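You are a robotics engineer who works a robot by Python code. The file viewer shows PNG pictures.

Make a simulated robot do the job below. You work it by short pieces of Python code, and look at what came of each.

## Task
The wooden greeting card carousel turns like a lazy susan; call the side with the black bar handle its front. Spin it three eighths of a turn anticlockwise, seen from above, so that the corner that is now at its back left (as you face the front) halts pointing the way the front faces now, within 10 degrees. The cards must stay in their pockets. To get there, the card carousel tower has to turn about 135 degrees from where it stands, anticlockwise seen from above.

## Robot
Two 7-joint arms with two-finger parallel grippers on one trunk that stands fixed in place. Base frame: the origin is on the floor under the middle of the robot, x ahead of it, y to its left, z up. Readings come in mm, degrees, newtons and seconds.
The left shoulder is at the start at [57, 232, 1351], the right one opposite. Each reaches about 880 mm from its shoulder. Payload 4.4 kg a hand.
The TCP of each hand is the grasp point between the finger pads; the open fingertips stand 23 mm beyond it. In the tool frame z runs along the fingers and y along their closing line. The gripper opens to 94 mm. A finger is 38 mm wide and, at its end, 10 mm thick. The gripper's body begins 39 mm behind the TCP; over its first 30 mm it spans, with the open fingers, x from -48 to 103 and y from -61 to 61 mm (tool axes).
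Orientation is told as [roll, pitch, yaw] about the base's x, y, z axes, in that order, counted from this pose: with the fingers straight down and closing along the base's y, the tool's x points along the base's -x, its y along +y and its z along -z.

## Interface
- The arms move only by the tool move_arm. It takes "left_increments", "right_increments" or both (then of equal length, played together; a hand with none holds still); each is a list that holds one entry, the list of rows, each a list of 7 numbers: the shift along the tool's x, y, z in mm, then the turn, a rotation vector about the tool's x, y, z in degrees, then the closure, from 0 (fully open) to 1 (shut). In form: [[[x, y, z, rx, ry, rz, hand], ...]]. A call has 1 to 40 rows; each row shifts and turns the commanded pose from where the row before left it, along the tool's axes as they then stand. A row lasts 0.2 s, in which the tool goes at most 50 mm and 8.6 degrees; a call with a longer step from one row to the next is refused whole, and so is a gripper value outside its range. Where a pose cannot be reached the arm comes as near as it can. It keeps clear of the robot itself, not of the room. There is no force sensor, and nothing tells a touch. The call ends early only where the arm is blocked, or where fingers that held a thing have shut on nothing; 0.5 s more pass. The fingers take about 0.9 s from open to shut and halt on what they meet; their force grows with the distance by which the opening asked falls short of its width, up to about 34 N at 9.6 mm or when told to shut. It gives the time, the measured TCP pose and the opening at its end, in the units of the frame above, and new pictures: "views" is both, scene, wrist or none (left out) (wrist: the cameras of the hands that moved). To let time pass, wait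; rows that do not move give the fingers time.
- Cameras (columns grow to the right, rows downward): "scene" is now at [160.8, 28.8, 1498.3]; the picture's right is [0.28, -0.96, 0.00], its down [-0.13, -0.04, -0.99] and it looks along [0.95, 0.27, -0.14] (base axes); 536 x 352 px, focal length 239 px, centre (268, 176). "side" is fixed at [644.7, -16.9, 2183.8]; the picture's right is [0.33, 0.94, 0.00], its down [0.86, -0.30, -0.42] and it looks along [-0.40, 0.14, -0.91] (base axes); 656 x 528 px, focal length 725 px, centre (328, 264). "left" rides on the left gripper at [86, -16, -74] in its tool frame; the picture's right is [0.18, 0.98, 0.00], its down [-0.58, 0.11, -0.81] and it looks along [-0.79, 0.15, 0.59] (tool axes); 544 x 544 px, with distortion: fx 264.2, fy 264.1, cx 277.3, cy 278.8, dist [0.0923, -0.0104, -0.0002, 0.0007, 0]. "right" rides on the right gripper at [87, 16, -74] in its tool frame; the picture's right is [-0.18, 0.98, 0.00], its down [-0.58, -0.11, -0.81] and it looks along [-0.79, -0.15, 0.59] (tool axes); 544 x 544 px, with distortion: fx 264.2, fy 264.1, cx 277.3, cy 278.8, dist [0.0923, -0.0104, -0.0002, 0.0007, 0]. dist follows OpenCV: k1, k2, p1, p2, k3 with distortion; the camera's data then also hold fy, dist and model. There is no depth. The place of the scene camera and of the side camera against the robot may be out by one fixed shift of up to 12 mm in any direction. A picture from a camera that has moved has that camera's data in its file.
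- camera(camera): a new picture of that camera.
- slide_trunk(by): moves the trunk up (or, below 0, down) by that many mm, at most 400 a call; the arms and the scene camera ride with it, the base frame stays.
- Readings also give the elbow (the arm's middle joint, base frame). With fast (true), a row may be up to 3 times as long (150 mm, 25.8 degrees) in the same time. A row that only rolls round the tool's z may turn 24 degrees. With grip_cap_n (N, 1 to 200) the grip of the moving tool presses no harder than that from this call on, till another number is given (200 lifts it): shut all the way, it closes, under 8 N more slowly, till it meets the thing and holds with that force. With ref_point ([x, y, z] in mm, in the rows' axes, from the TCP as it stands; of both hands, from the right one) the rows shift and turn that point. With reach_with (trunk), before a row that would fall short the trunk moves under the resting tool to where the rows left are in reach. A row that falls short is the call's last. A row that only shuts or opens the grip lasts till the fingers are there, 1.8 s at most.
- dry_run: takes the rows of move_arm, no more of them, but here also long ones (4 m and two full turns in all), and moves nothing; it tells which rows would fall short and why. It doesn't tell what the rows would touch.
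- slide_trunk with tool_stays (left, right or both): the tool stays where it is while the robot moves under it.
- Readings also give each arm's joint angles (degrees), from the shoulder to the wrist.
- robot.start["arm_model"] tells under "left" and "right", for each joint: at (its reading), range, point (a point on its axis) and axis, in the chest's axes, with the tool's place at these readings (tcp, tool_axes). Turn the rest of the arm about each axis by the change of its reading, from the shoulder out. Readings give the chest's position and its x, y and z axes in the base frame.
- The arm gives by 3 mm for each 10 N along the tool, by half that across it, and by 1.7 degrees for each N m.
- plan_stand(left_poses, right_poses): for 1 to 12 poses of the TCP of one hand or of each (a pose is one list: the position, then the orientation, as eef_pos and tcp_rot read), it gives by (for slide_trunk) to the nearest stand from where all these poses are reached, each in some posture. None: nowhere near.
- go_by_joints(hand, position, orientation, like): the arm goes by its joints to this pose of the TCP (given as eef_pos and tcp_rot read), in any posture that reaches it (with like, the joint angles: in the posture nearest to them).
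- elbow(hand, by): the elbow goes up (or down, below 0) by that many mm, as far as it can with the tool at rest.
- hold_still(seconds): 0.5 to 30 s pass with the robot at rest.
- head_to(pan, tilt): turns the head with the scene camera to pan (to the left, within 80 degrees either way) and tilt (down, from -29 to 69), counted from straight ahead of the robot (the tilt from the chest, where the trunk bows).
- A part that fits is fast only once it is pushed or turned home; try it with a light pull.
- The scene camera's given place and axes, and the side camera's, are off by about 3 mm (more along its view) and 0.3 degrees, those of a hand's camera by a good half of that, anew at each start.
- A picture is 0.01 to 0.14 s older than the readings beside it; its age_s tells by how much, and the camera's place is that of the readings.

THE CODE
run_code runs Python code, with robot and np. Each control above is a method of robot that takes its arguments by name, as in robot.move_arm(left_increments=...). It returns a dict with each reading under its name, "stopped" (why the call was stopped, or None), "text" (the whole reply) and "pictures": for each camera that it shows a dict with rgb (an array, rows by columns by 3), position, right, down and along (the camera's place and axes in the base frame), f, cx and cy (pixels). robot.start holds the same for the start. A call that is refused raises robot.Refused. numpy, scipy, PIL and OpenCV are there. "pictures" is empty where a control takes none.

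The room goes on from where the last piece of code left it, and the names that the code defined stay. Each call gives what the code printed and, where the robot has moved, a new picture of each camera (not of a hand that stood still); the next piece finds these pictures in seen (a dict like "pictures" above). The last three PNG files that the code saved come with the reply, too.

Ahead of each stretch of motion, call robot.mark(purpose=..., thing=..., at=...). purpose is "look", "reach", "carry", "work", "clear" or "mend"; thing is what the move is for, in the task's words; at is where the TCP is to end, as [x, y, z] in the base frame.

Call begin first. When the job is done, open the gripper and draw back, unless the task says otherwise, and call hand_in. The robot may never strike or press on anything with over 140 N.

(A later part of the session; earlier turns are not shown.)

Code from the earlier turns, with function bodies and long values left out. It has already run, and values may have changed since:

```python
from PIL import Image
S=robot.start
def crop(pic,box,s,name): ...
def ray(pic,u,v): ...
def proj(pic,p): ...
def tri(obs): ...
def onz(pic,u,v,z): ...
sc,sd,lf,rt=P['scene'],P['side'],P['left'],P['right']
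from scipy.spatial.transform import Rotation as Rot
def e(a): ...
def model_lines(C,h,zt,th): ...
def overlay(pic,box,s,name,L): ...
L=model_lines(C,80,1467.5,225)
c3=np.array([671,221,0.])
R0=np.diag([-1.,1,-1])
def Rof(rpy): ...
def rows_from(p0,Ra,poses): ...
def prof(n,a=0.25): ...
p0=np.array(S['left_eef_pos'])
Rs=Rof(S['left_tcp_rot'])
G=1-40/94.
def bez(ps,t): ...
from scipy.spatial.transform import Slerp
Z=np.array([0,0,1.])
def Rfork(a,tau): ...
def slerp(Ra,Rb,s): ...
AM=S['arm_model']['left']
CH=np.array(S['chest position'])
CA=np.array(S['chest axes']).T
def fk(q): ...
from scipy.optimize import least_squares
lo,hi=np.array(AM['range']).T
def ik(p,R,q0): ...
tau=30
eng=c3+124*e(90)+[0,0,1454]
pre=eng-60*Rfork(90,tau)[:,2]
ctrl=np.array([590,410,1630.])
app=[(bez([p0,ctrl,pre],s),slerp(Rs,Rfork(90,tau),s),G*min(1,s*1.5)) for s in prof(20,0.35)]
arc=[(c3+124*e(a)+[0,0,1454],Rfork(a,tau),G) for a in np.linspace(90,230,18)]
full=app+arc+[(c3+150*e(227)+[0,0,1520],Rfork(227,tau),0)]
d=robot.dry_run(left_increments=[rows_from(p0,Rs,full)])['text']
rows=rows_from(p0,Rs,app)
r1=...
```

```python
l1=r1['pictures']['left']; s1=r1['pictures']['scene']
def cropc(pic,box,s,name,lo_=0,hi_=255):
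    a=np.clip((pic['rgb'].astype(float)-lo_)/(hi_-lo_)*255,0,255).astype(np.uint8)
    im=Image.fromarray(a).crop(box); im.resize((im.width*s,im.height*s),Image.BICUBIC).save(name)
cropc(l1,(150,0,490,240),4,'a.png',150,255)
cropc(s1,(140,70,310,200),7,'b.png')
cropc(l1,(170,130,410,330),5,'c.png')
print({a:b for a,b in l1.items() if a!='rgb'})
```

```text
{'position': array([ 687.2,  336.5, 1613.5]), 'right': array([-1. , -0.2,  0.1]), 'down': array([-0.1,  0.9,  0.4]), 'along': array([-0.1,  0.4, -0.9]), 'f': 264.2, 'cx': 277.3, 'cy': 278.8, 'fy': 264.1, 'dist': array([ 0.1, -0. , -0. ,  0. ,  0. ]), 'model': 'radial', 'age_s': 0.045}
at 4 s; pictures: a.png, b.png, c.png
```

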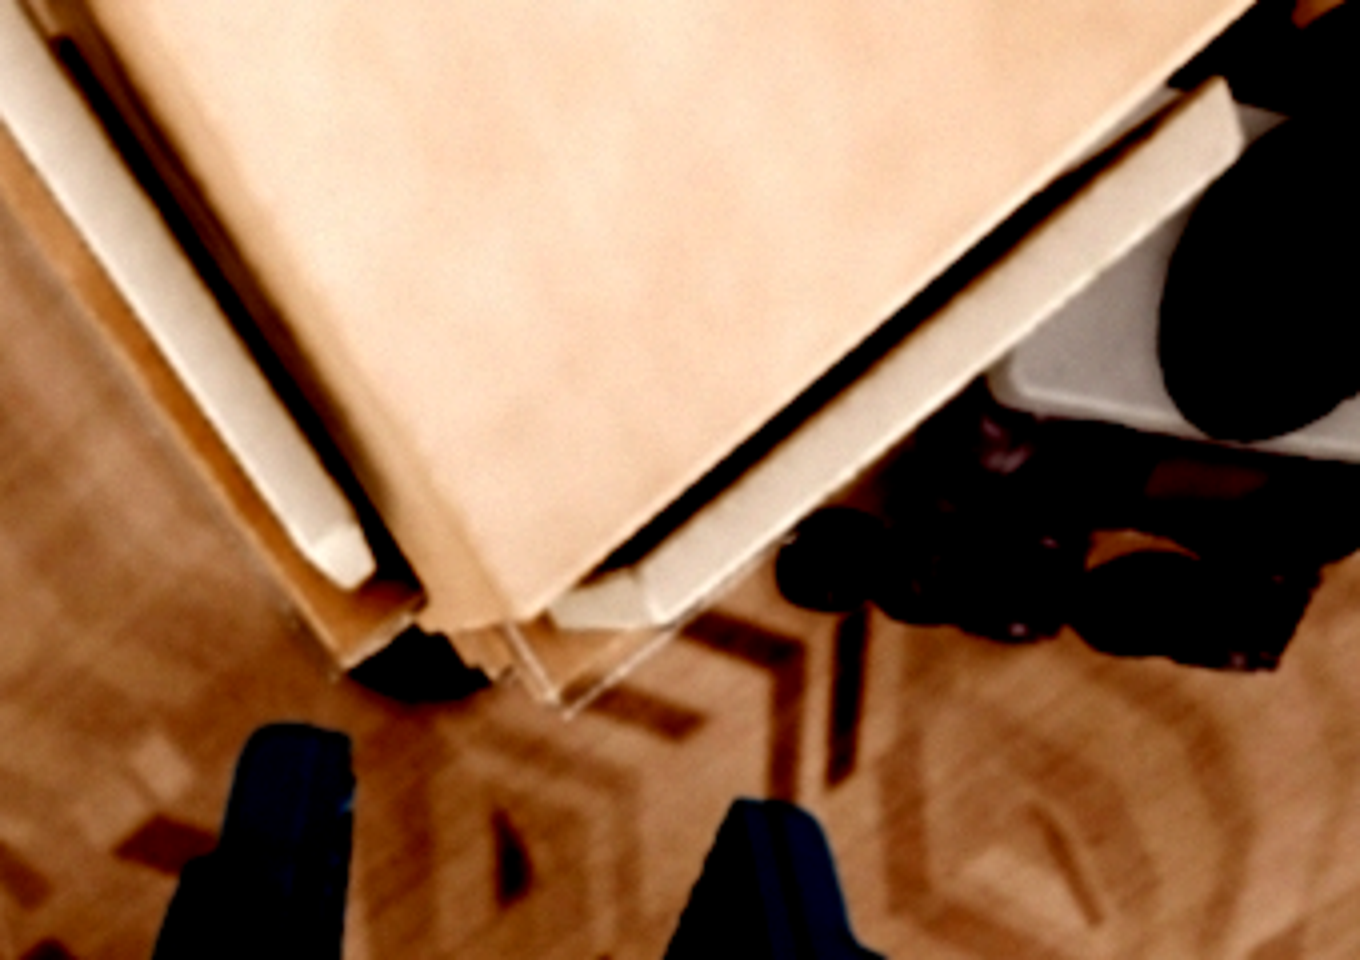

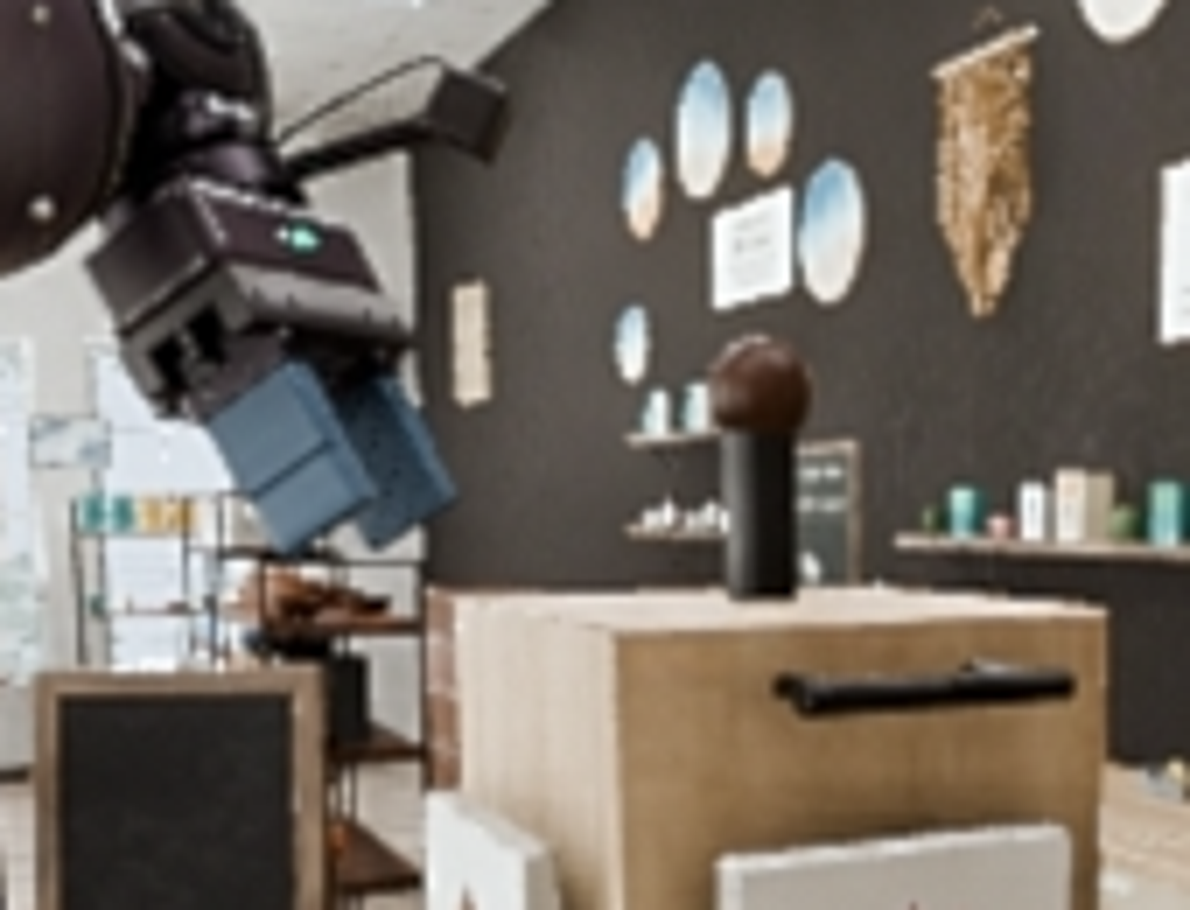

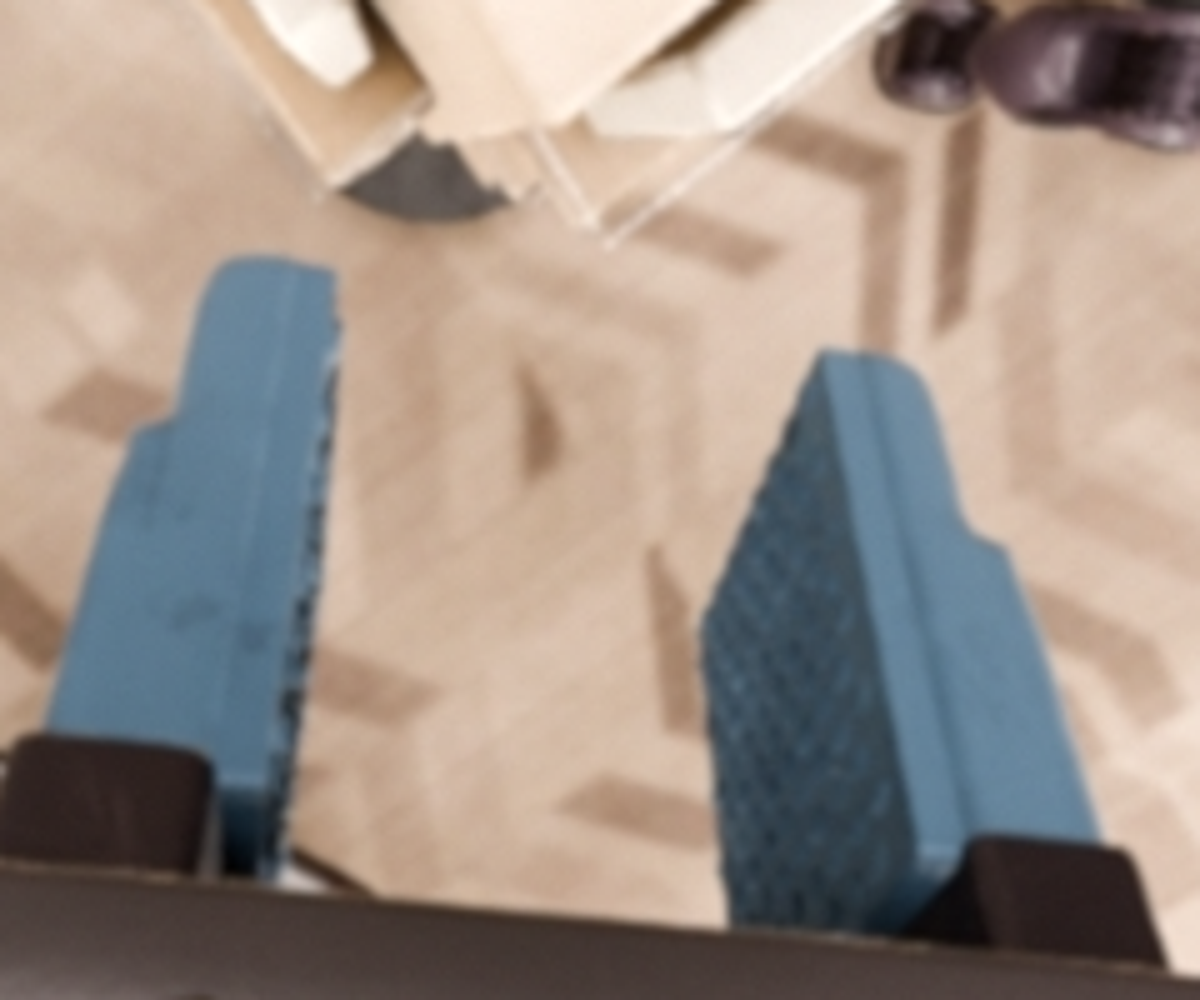

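```python
def shifted(pic,d,w=(0,0,0)):
    q=dict(pic); q['position']=pic['position']+d; R=Rot.from_rotvec(w,degrees=True).as_matrix()
    for k in('right','down','along'): q[k]=R@pic[k]
    return q
def linres(pic,u,v,a,b):
    o,d=ray(pic,u,v); n=np.cross(a-o,b-o); n/=np.linalg.norm(n); return pic['f']*(n@d)
p1=np.array(r1['left_eef_pos']);R1=Rof(r1['left_tcp_rot'])
for y in(-19.85,19.85): print('tip',proj(l1,p1+R1@[19,y,23]),proj(s1,p1+R1@[19,y,23]))
print('seen tips',(170+335/5,130+266/5),(170+820/5,130+349/5))
def res(x):
    cx,cy,h,zt,th,bs,bl,bz,kz=x[:9]; c=np.array([cx,cy,0])
    o=x[9:].reshape(5,6)
    A,B,Lf,Rt,L1=[shifted(p,o[i,:3],o[i,3:]) for i,p in enumerate((sc,sd,lf,rt,l1))]
    S1=shifted(s1,o[0,:3],o[0,3:])
    cr=lambda a:c+h*2**.5*e(th+a)+zt*Z
    FL,FR,BL,BR=cr(-45),cr(45),cr(-135),cr(135)
    bL=c+bs*e(th)-bl*e(th+90)+bz*Z; bR=c+bs*e(th)+bl*e(th+90)+bz*Z; K=c+kz*Z
    r=[]
    for pic,p,uv in[(A,FL,(227.8,159.4)),(A,FR,(298,156.8)),(A,BL,(205.2,155.2)),(A,K,(248.6,124.6)),(A,bL,(255,169.2)),(A,bR,(293,167.4)),
        (B,FL,(528.6,419.2)),(B,bL,(478.4,442)),(B,bR,(448.4,520.6)),(B,K,(607,527)),
        (Lf,FL,(262.75,285.25)),(Lf,bL,(235.5,275)),(Lf,bR,(203,290)),(Lf,c+20*Z,(269.75,66.5)),(Rt,bR,(490.5,260.75)),(L1,BL,(280,156)),
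        (S1,p1+R1@[19,21,23],(193.4,141)),(S1,p1+R1@[19,-27,23],(205.3,140.7))]:
        r+=list((proj(pic,p)-uv)/0.7)
    for pic,uv,a,b in[(L1,(463.75,0),BL,FL),(L1,(375,75.75),BL,FL),(L1,(325,119.5),BL,FL),(L1,(182.5,0),BL,BR),(L1,(260,122.5),BL,BR),(B,(656,477.3),FL,BL),(B,(489.6,528),FL,FR),(Rt,(544,276),FL,FR),(Rt,(503,291),FL,FR),(Rt,(544,84),FL,FL-500*Z),(Rt,(434,0),FL,FL-500*Z)]:
        r.append(linres(pic,*uv,a,b)/0.9)
    sg=np.array([[7]*3+[.3]*3]*2+[[1.5]*3+[.2]*3]*3)
    return np.r_[r,(o/sg).ravel()]
f=least_squares(res,np.r_[671,221,80,1467,225,116,43,1450,1539,np.zeros(30)])
print(f.x[:9]);print(np.sqrt(np.diag(np.linalg.inv(f.jac.T@f.jac)))[:9]);print(f.x[9:].reshape(5,6));print(f.fun[:47])
print('corner by hand cam',onz(l1,280,156,f.x[3]))
```

```text
tip [238.5 176.3] [204.4 144. ]
tip [331.2 191.9] [195.3 144.1]
seen tips (237.0, 183.2) (334.0, 199.8)
[ 673.6  220.    79.2 1462.2  225.3  114.4   41.4 1445.  1530.7]
[1.3 1.1 0.5 1.1 0.2 0.8 0.4 1.2 1.6]
[[ 2.7  0.9 -5.1 -0.1  0.1 -0.1]
 [ 1.9 -2.7 -2.1 -0.2 -0.2  0. ]
 [ 0.   0.  -0.3 -0.  -0.  -0. ]
 [-0.2 -0.1 -0.2 -0.   0.   0. ]
 [ 0.9 -1.2 -0.1 -0.1 -0.   0. ]]
[-0.4 -0.3  0.3 -0.2 -0.8 -0.2 -0.1  0.5 -0.2  0.3  0.1 -0.4  0.1  0.5
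  0.3  0.3 -0.5  0.2  0.3 -0.7  0.2  0.2 -0.6  0.3  0.5 -0.7 -0.3  0.1
 -0.   0.3  0.3  0.2  1.2  0.1 -0.1  0.6  0.4 -0.1  0.6 -0.6  0.7 -0.1
 -0.5 -0.4 -0.1 -0.9  0.6]
corner by hand cam [ 672.2  333.3 1462.2]
at 4 s; pictures: none, as the robot has not moved
```

```python
c3=np.array([672.8,220.7,0]);TH0=225.3;ZT=1462.2;H=79.3;RT=120.5;ZF=1450
a0=TH0-135
eng=c3+RT*e(a0)+ZF*Z
ps=[(p1+(eng-p1)*s,slerp(R1,Rfork(a0,tau),s),G) for s in prof(8,0.4)]
robot.mark(purpose='reach',thing='back left corner of the card carousel',at=[float(x) for x in eng])
r2=robot.move_arm(left_increments=[rows_from(p1,R1,ps)],views='both');print(eng,r2['text'])
overlay(r2['pictures']['left'],(120,60,460,330),3,'a.png',model_lines(c3,H,ZT,TH0))
crop(r2['pictures']['scene'],(150,90,320,240),6,'b.png')
```

```text
[ 672.2  341.2 1450. ] clock: 6.4
left_eef_pos: [671.8, 342.9, 1450.3]
left_tcp_rot: [0.0, 30.1, 90.3]
left_grip_width: 39.7
left_joint angles: [121.7, 61.4, -122.7, 51.9, -19.9, 91.9, -83.4]
left_elbow: [328.5, 424.6, 1540.4]
right_eef_pos: [452.0, -82.3, 1553.9]
right_tcp_rot: [0.0, 0.0, 0.0]
right_grip_width: 93.8
right_joint angles: [118.1, 52.5, -61.0, 89.7, -54.2, 115.1, -104.4]
right_elbow: [350.0, -371.0, 1553.6]
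left joints allow a turn about the tool's z of: [100.0, -260.0]
trunk travel left (down, up): [-319.0, 70.0]
chest position: [33.8, 0.7, 1310.6]
chest axes: [[0.9999, 0.0, -0.0111], [0.0, 1.0, 0.0], [0.0111, 0.0, 0.9999]]
head pan, tilt: [16.0, 7.9]
at 6 s; pictures: scene, left, side, a.png, b.png
```

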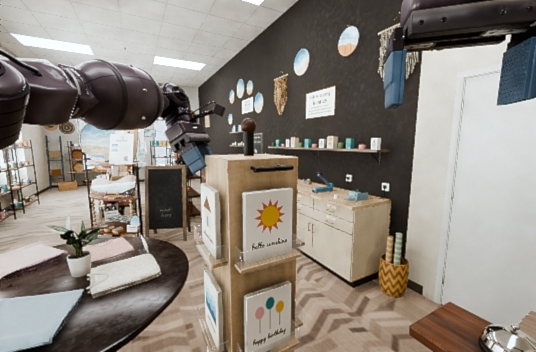

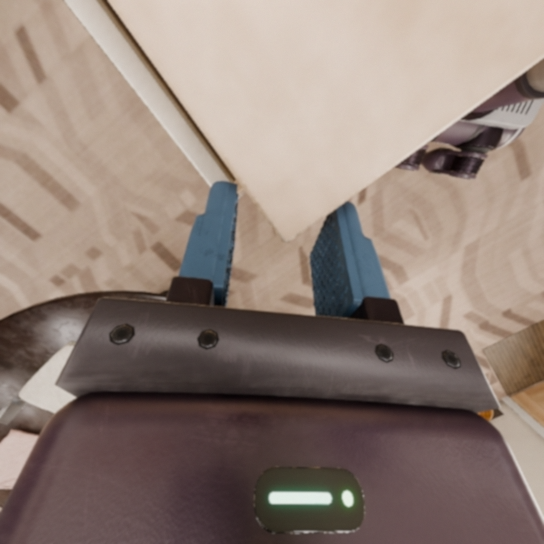

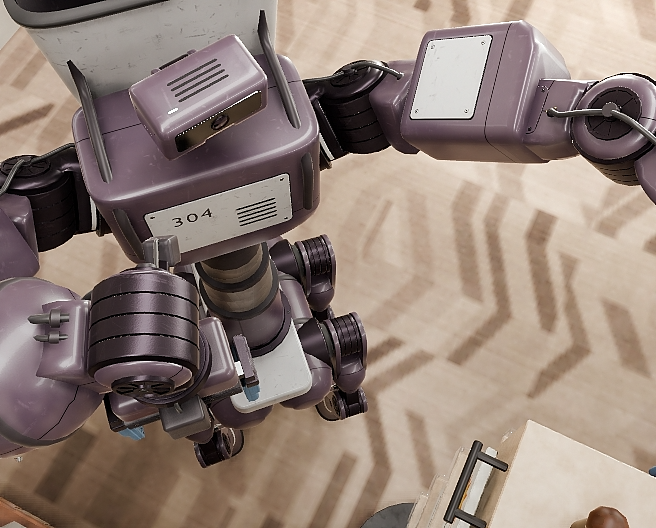

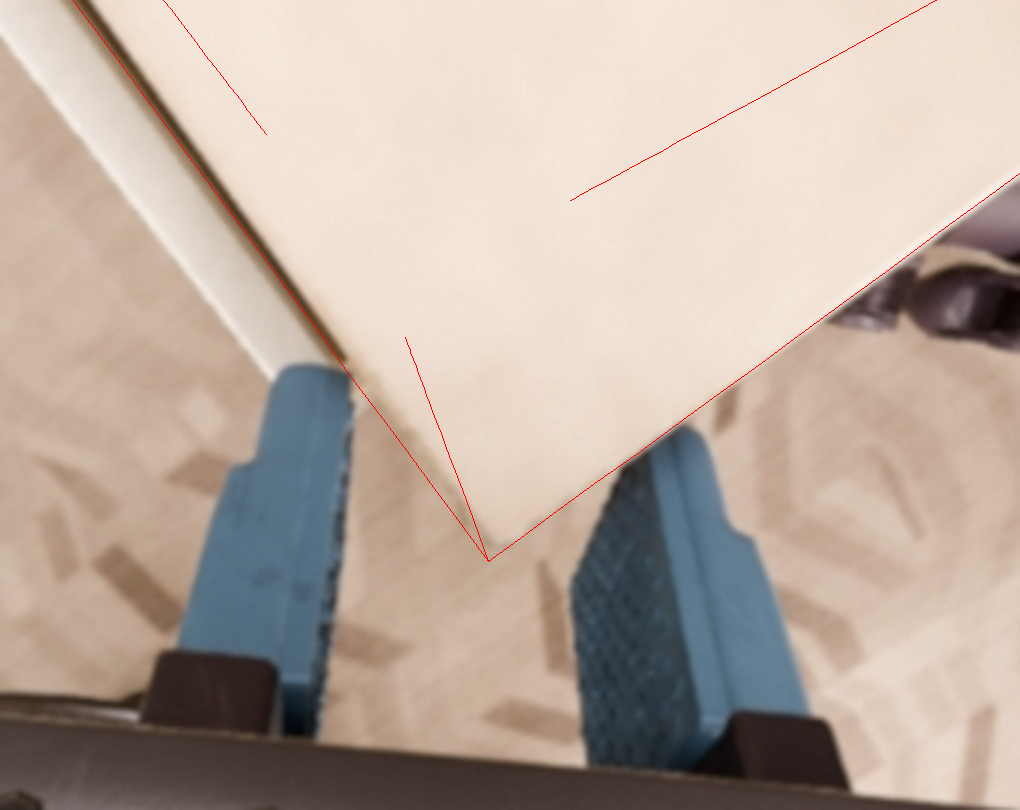

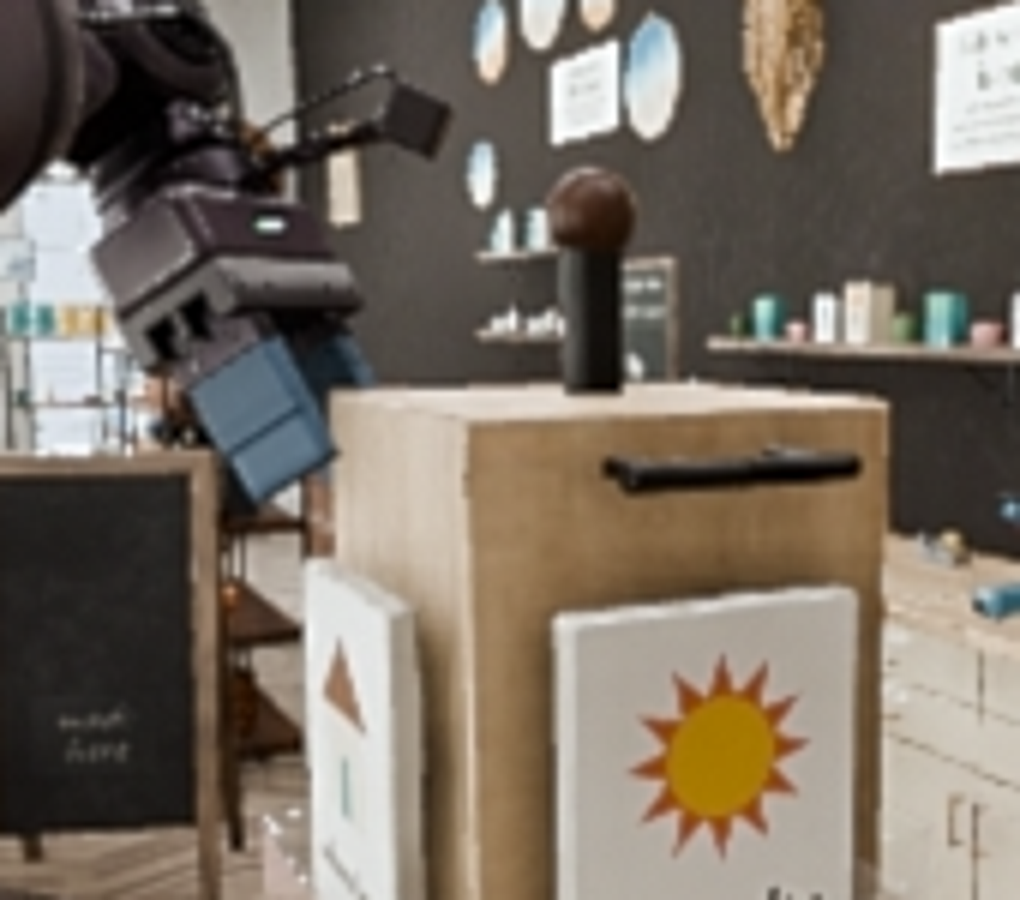

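```python
def arcposes(aa,ab,n,acc=0.25): return [(c3+RT*e(aa+(ab-aa)*s)+ZF*Z,Rfork(aa+(ab-aa)*s,tau),G) for s in prof(n,acc)]
pc=eng+np.array([-0.2,1.0,0.2])
a1=a0+45
ps=arcposes(a0,a1,16,0.3)
print(robot.dry_run(left_increments=[rows_from(pc,Rfork(a0,tau),ps+arcposes(a1,a0+139,24))])['text'])
robot.mark(purpose='work',thing='card carousel tower',at=[float(x) for x in c3+RT*e(a0+138)+ZF*Z])
r3=robot.move_arm(left_increments=[rows_from(pc,Rfork(a0,tau),ps)],views='both');print(ps[-1][0],r3['text'])
Lm=model_lines(c3,H,ZT,TH0+42.5)
overlay(r3['pictures']['left'],(120,60,460,330),3,'a.png',Lm)
o=f.x[9:].reshape(5,6)
overlay(shifted(r3['pictures']['scene'],o[0,:3],o[0,3:]),(150,90,330,300),5,'b.png',Lm)
```

```text
every row is in reach
[ 587.1  305.5 1450. ] clock: 9.9
left_eef_pos: [586.5, 306.8, 1451.0]
left_tcp_rot: [-0.2, 29.8, 135.4]
left_grip_width: 39.9
left_joint angles: [137.7, 80.4, -122.4, 93.9, -45.4, 63.0, -18.5]
left_elbow: [214.0, 501.1, 1563.8]
right_eef_pos: [451.5, -81.8, 1554.2]
right_tcp_rot: [0.0, 0.0, 0.0]
right_grip_width: 93.8
right_joint angles: [118.3, 52.5, -61.0, 89.5, -54.2, 115.3, -104.4]
right_elbow: [350.6, -367.8, 1553.2]
left joints allow a turn about the tool's z of: [160.0, -200.0]
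trunk travel left (down, up): [-319.0, 70.0]
chest position: [32.6, 1.8, 1308.8]
chest axes: [[0.9999, 0.0, -0.0116], [0.0, 1.0, -0.0003], [0.0116, 0.0003, 0.9999]]
head pan, tilt: [16.0, 7.9]
at 10 s; pictures: scene, left, side, a.png, b.png
```

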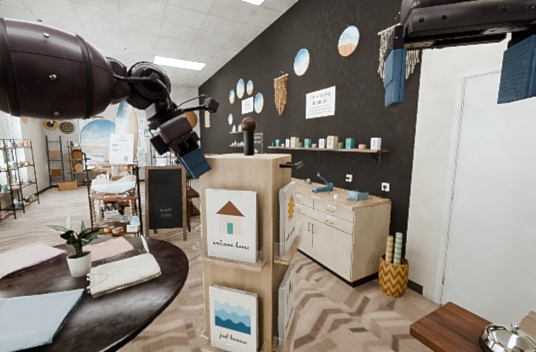

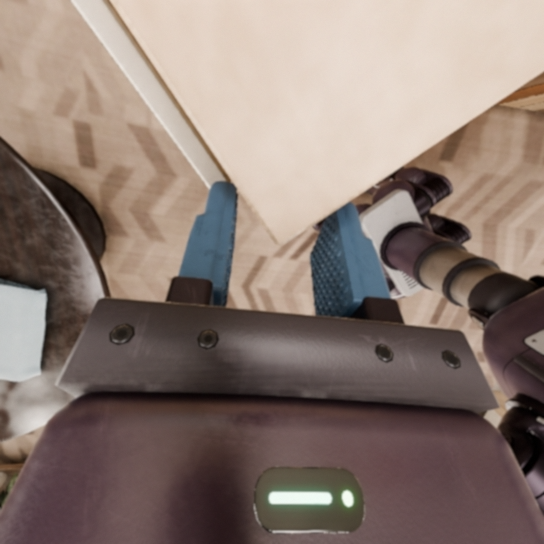

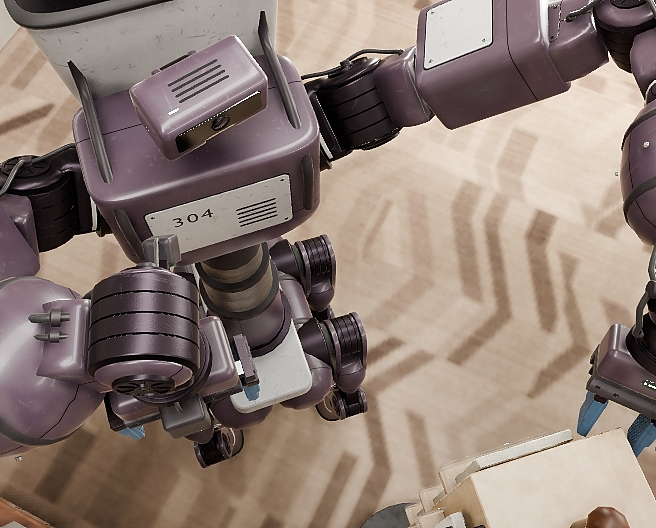

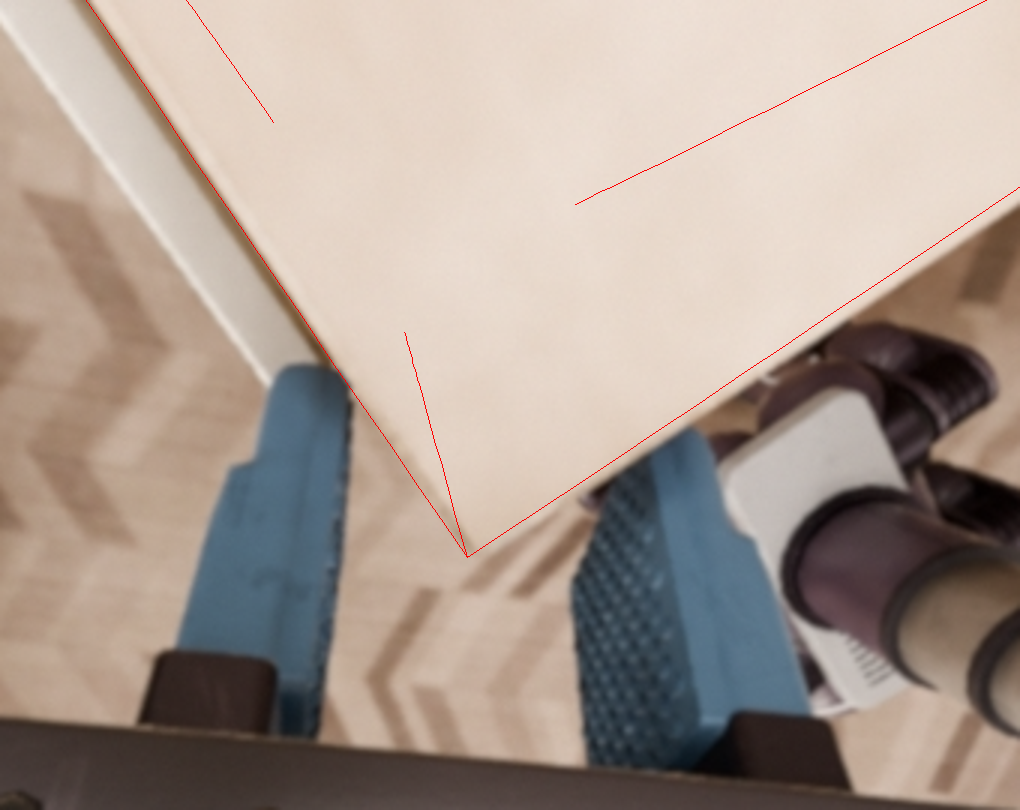

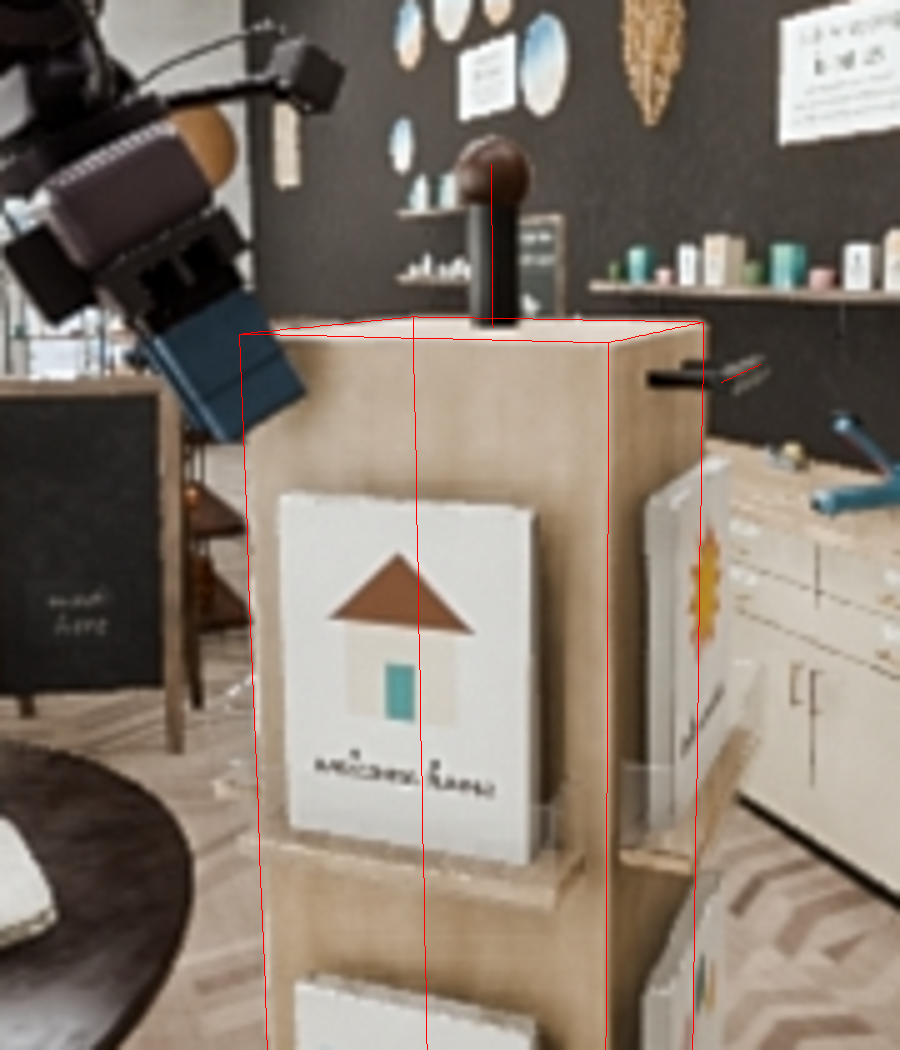

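```python
pl,Rl,_=ps[-1]
a2=a0+137
ps=arcposes(a1,a2,28,0.25)
robot.mark(purpose='work',thing='card carousel tower',at=[float(x) for x in ps[-1][0]])
r4=robot.move_arm(left_increments=[rows_from(pl,Rl,ps)],views='both');print(ps[-1][0],r4['text'])
Lm=model_lines(c3,H,ZT,TH0+135)
overlay(r4['pictures']['left'],(120,60,460,330),3,'a.png',Lm)
overlay(shifted(r4['pictures']['scene'],o[0,:3],o[0,3:]),(170,90,350,300),5,'b.png',Lm)
```

```text
[ 591.1  132.1 1450. ] clock: 15.8
left_eef_pos: [588.1, 131.1, 1452.7]
left_tcp_rot: [-0.3, 30.1, -132.8]
left_grip_width: 39.6
left_joint angles: [143.4, 46.5, -122.5, 90.6, -64.7, 81.0, 99.7]
left_elbow: [286.2, 308.2, 1641.7]
right_eef_pos: [450.4, -83.5, 1555.0]
right_tcp_rot: [0.0, 0.0, 0.0]
right_grip_width: 93.8
right_joint angles: [118.2, 52.5, -61.0, 89.6, -54.2, 115.2, -104.4]
right_elbow: [350.5, -373.6, 1548.1]
left joints allow a turn about the tool's z of: [270.0, -80.0]
trunk travel left (down, up): [-319.0, 70.0]
chest position: [32.5, -0.4, 1311.2]
chest axes: [[0.9999, 0.0, -0.0109], [0.0, 1.0, 0.0003], [0.0109, -0.0003, 0.9999]]
head pan, tilt: [16.0, 7.9]
at 16 s; pictures: scene, left, side, a.png, b.png
```

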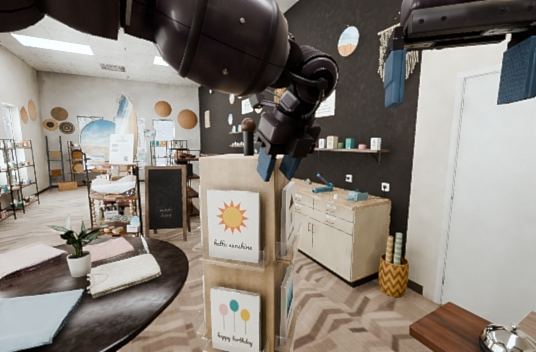

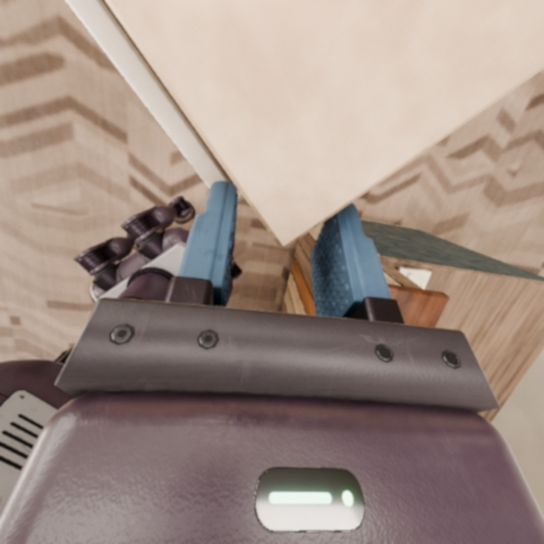

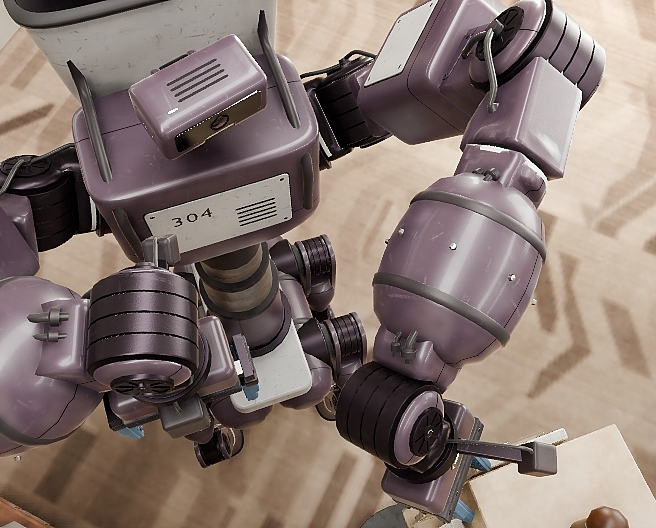

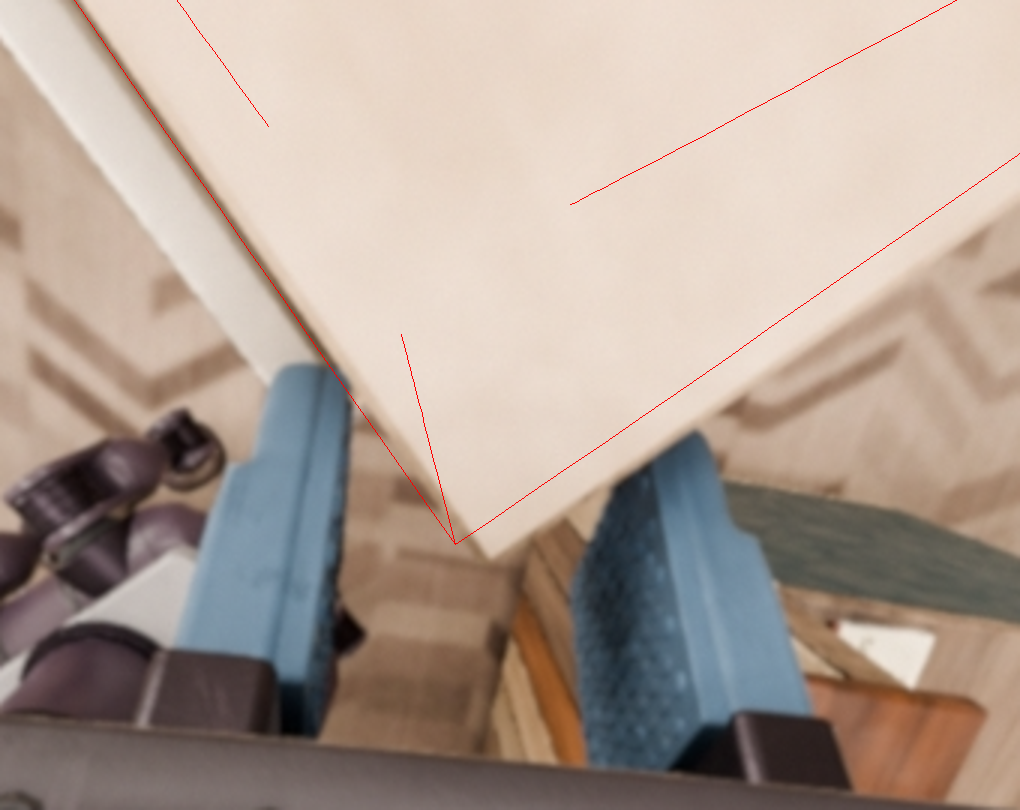

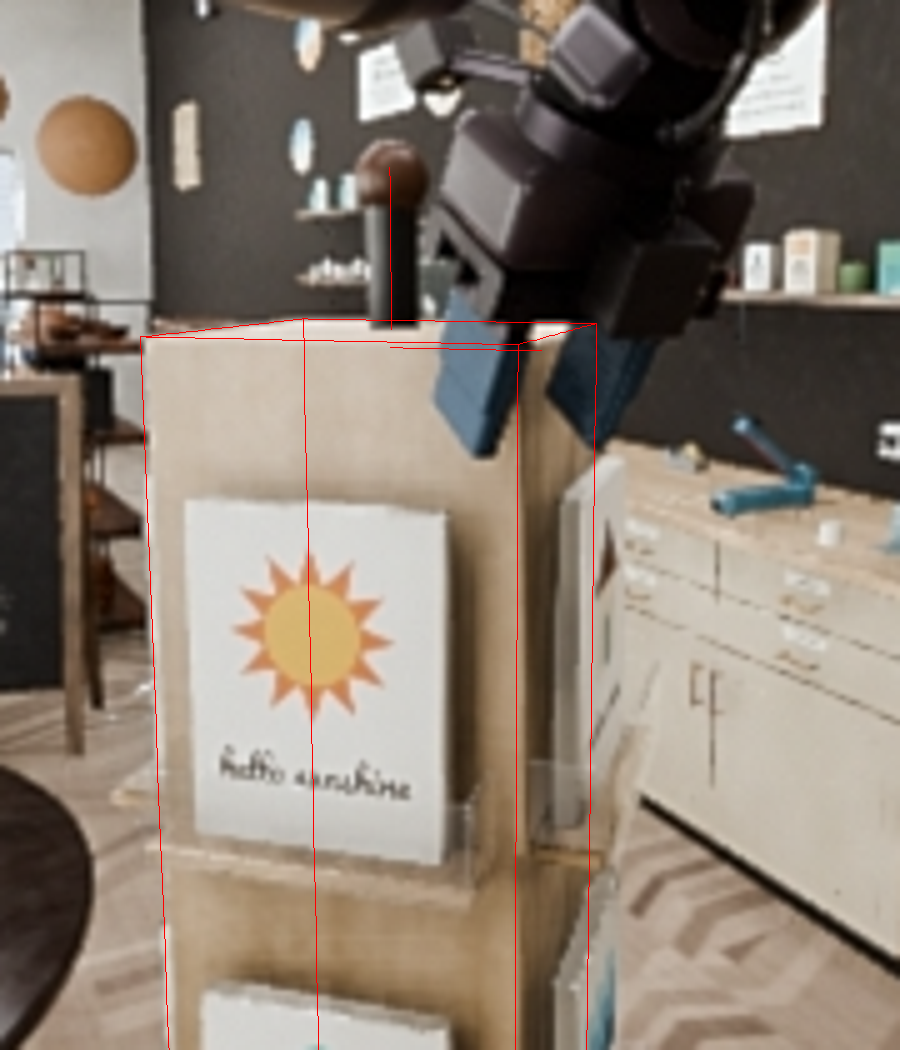

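```python
pl,Rl,_=ps[-1]
end=np.array([510,140,1565.])
ret=[(bez([pl,pl-80*Rl[:,2],end],s),Rl,G*max(0,1-1.3*s)) for s in prof(10,0.4)]
rows=rows_from(pl,Rl,ret)
d=robot.dry_run(left_increments=[rows])['text'];print(d)
if d.startswith('every row'):
    robot.mark(purpose='clear',thing='card carousel tower',at=[float(x) for x in end])
    r5=robot.move_arm(left_increments=[rows],views='both');print(r5['text'])
    overlay(shifted(r5['pictures']['side'],o[1,:3],o[1,3:]),(400,400,656,528),5,'a.png',Lm)
    overlay(shifted(r5['pictures']['scene'],o[0,:3],o[0,3:]),(170,90,350,352),4,'b.png',Lm)
```

```text
every row is in reach
clock: 18.2
left_eef_pos: [509.8, 141.2, 1566.2]
left_tcp_rot: [-0.1, 30.0, -132.8]
left_grip_width: 93.9
left_joint angles: [152.9, 53.2, -116.3, 90.8, -60.8, 95.3, 96.4]
left_elbow: [224.3, 342.9, 1673.3]
right_eef_pos: [454.1, -82.5, 1555.0]
right_tcp_rot: [0.0, 0.0, 0.0]
right_grip_width: 93.8
right_joint angles: [118.2, 52.5, -61.0, 89.7, -54.2, 115.2, -104.4]
right_elbow: [350.5, -373.6, 1548.1]
left joints allow a turn about the tool's z of: [270.0, -90.0]
trunk travel left (down, up): [-319.0, 70.0]
chest position: [33.3, 1.7, 1311.0]
chest axes: [[0.9999, 0.0, -0.0115], [0.0, 1.0, -0.0001], [0.0115, 0.0001, 0.9999]]
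head pan, tilt: [16.0, 7.9]
Traceback (most recent call last):
  File "code12", line 10, in <module>
    overlay(shifted(r5['pictures']['side'],o[1,:3],o[1,3:]),(400,400,656,528),5,'a.png',Lm)
                    ~~~~~~~~~~~~~~^^^^^^^^
KeyError: 'side'
at 18 s; pictures: scene, left, side
```

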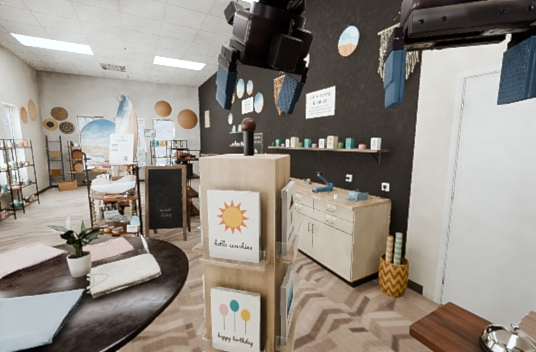

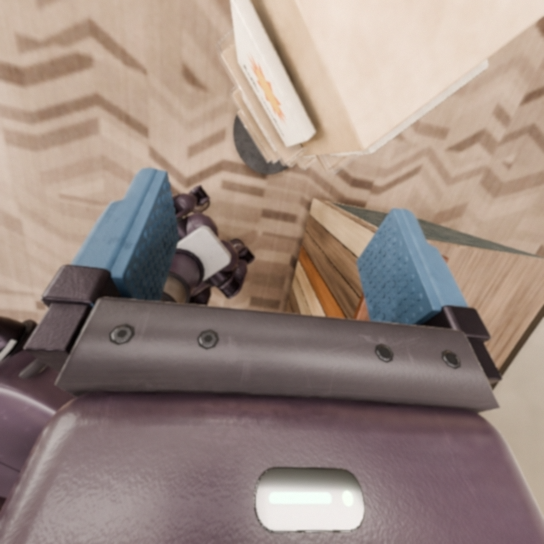

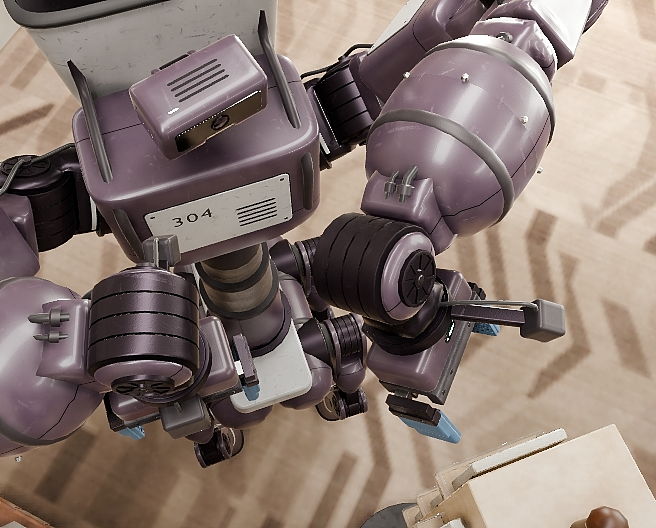

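```python
sd2=robot.camera(camera='side')['pictures']['side']; rt2=robot.camera(camera='right')['pictures']['right']
B=shifted(sd2,o[1,:3],o[1,3:])
overlay(B,(400,400,656,528),5,'a.png',model_lines(f.x[:2],H,ZT,TH0+135))
crop(rt2,(284,0,544,330),3,'b.png')
u=onz(B,613,424,ZT);v=onz(B,468,481,ZT);print(u,v,np.linalg.norm(u-v))
print('turn from edge',np.degrees(np.arctan2(*(u-v)[1::-1]))+270-TH0,'from corner',np.degrees(np.arctan2(v[1]-f.x[1],v[0]-f.x[0]))%360-a0)
print('change since last picture',np.abs(sd2['rgb'][420:,420:].astype(float)-seen['side']['rgb'][420:,420:]).mean())
```

```text
[ 592.8  296.4 1462.2] [ 595.9  138.8 1462.2] 157.6528500569264
turn from edge 135.836183992872 from corner 135.97094197229524
change since last picture 0.8247279765641348
at 18 s; pictures: a.png, b.png
```

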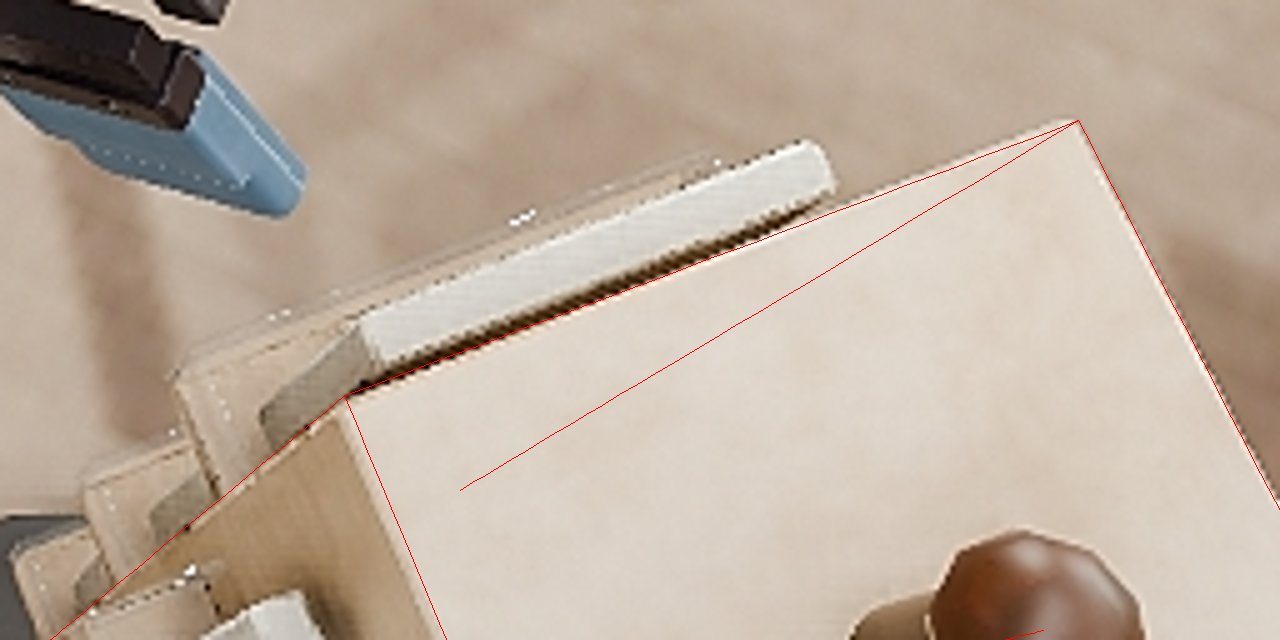

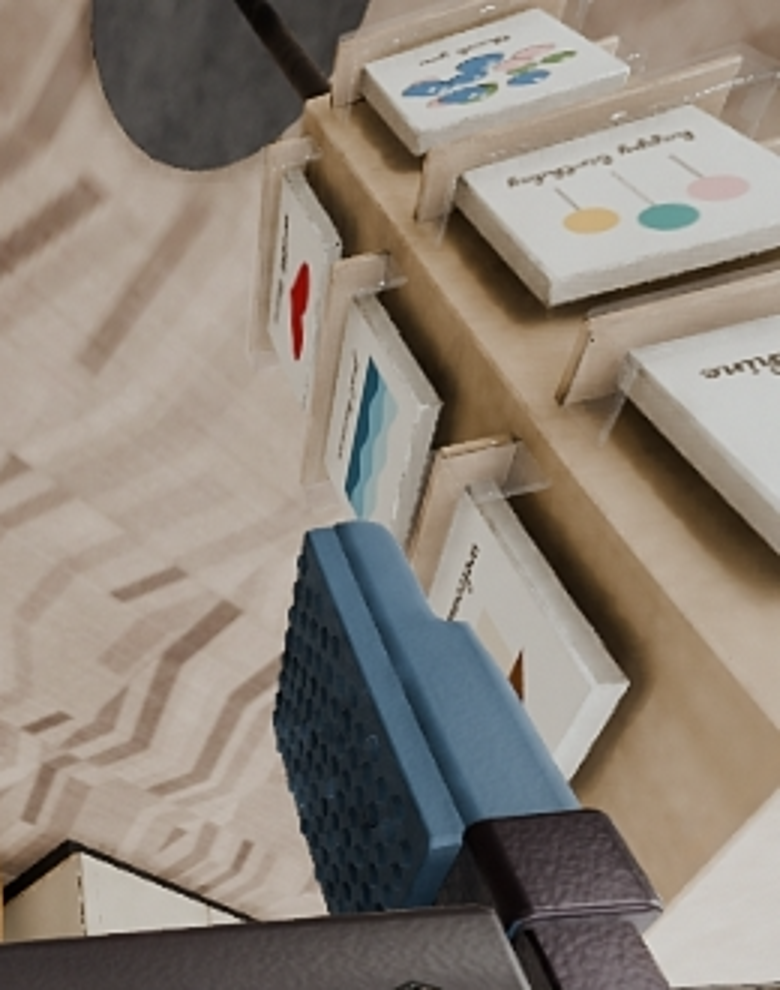

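Request:
hand_in()

```text
Handed in.
```

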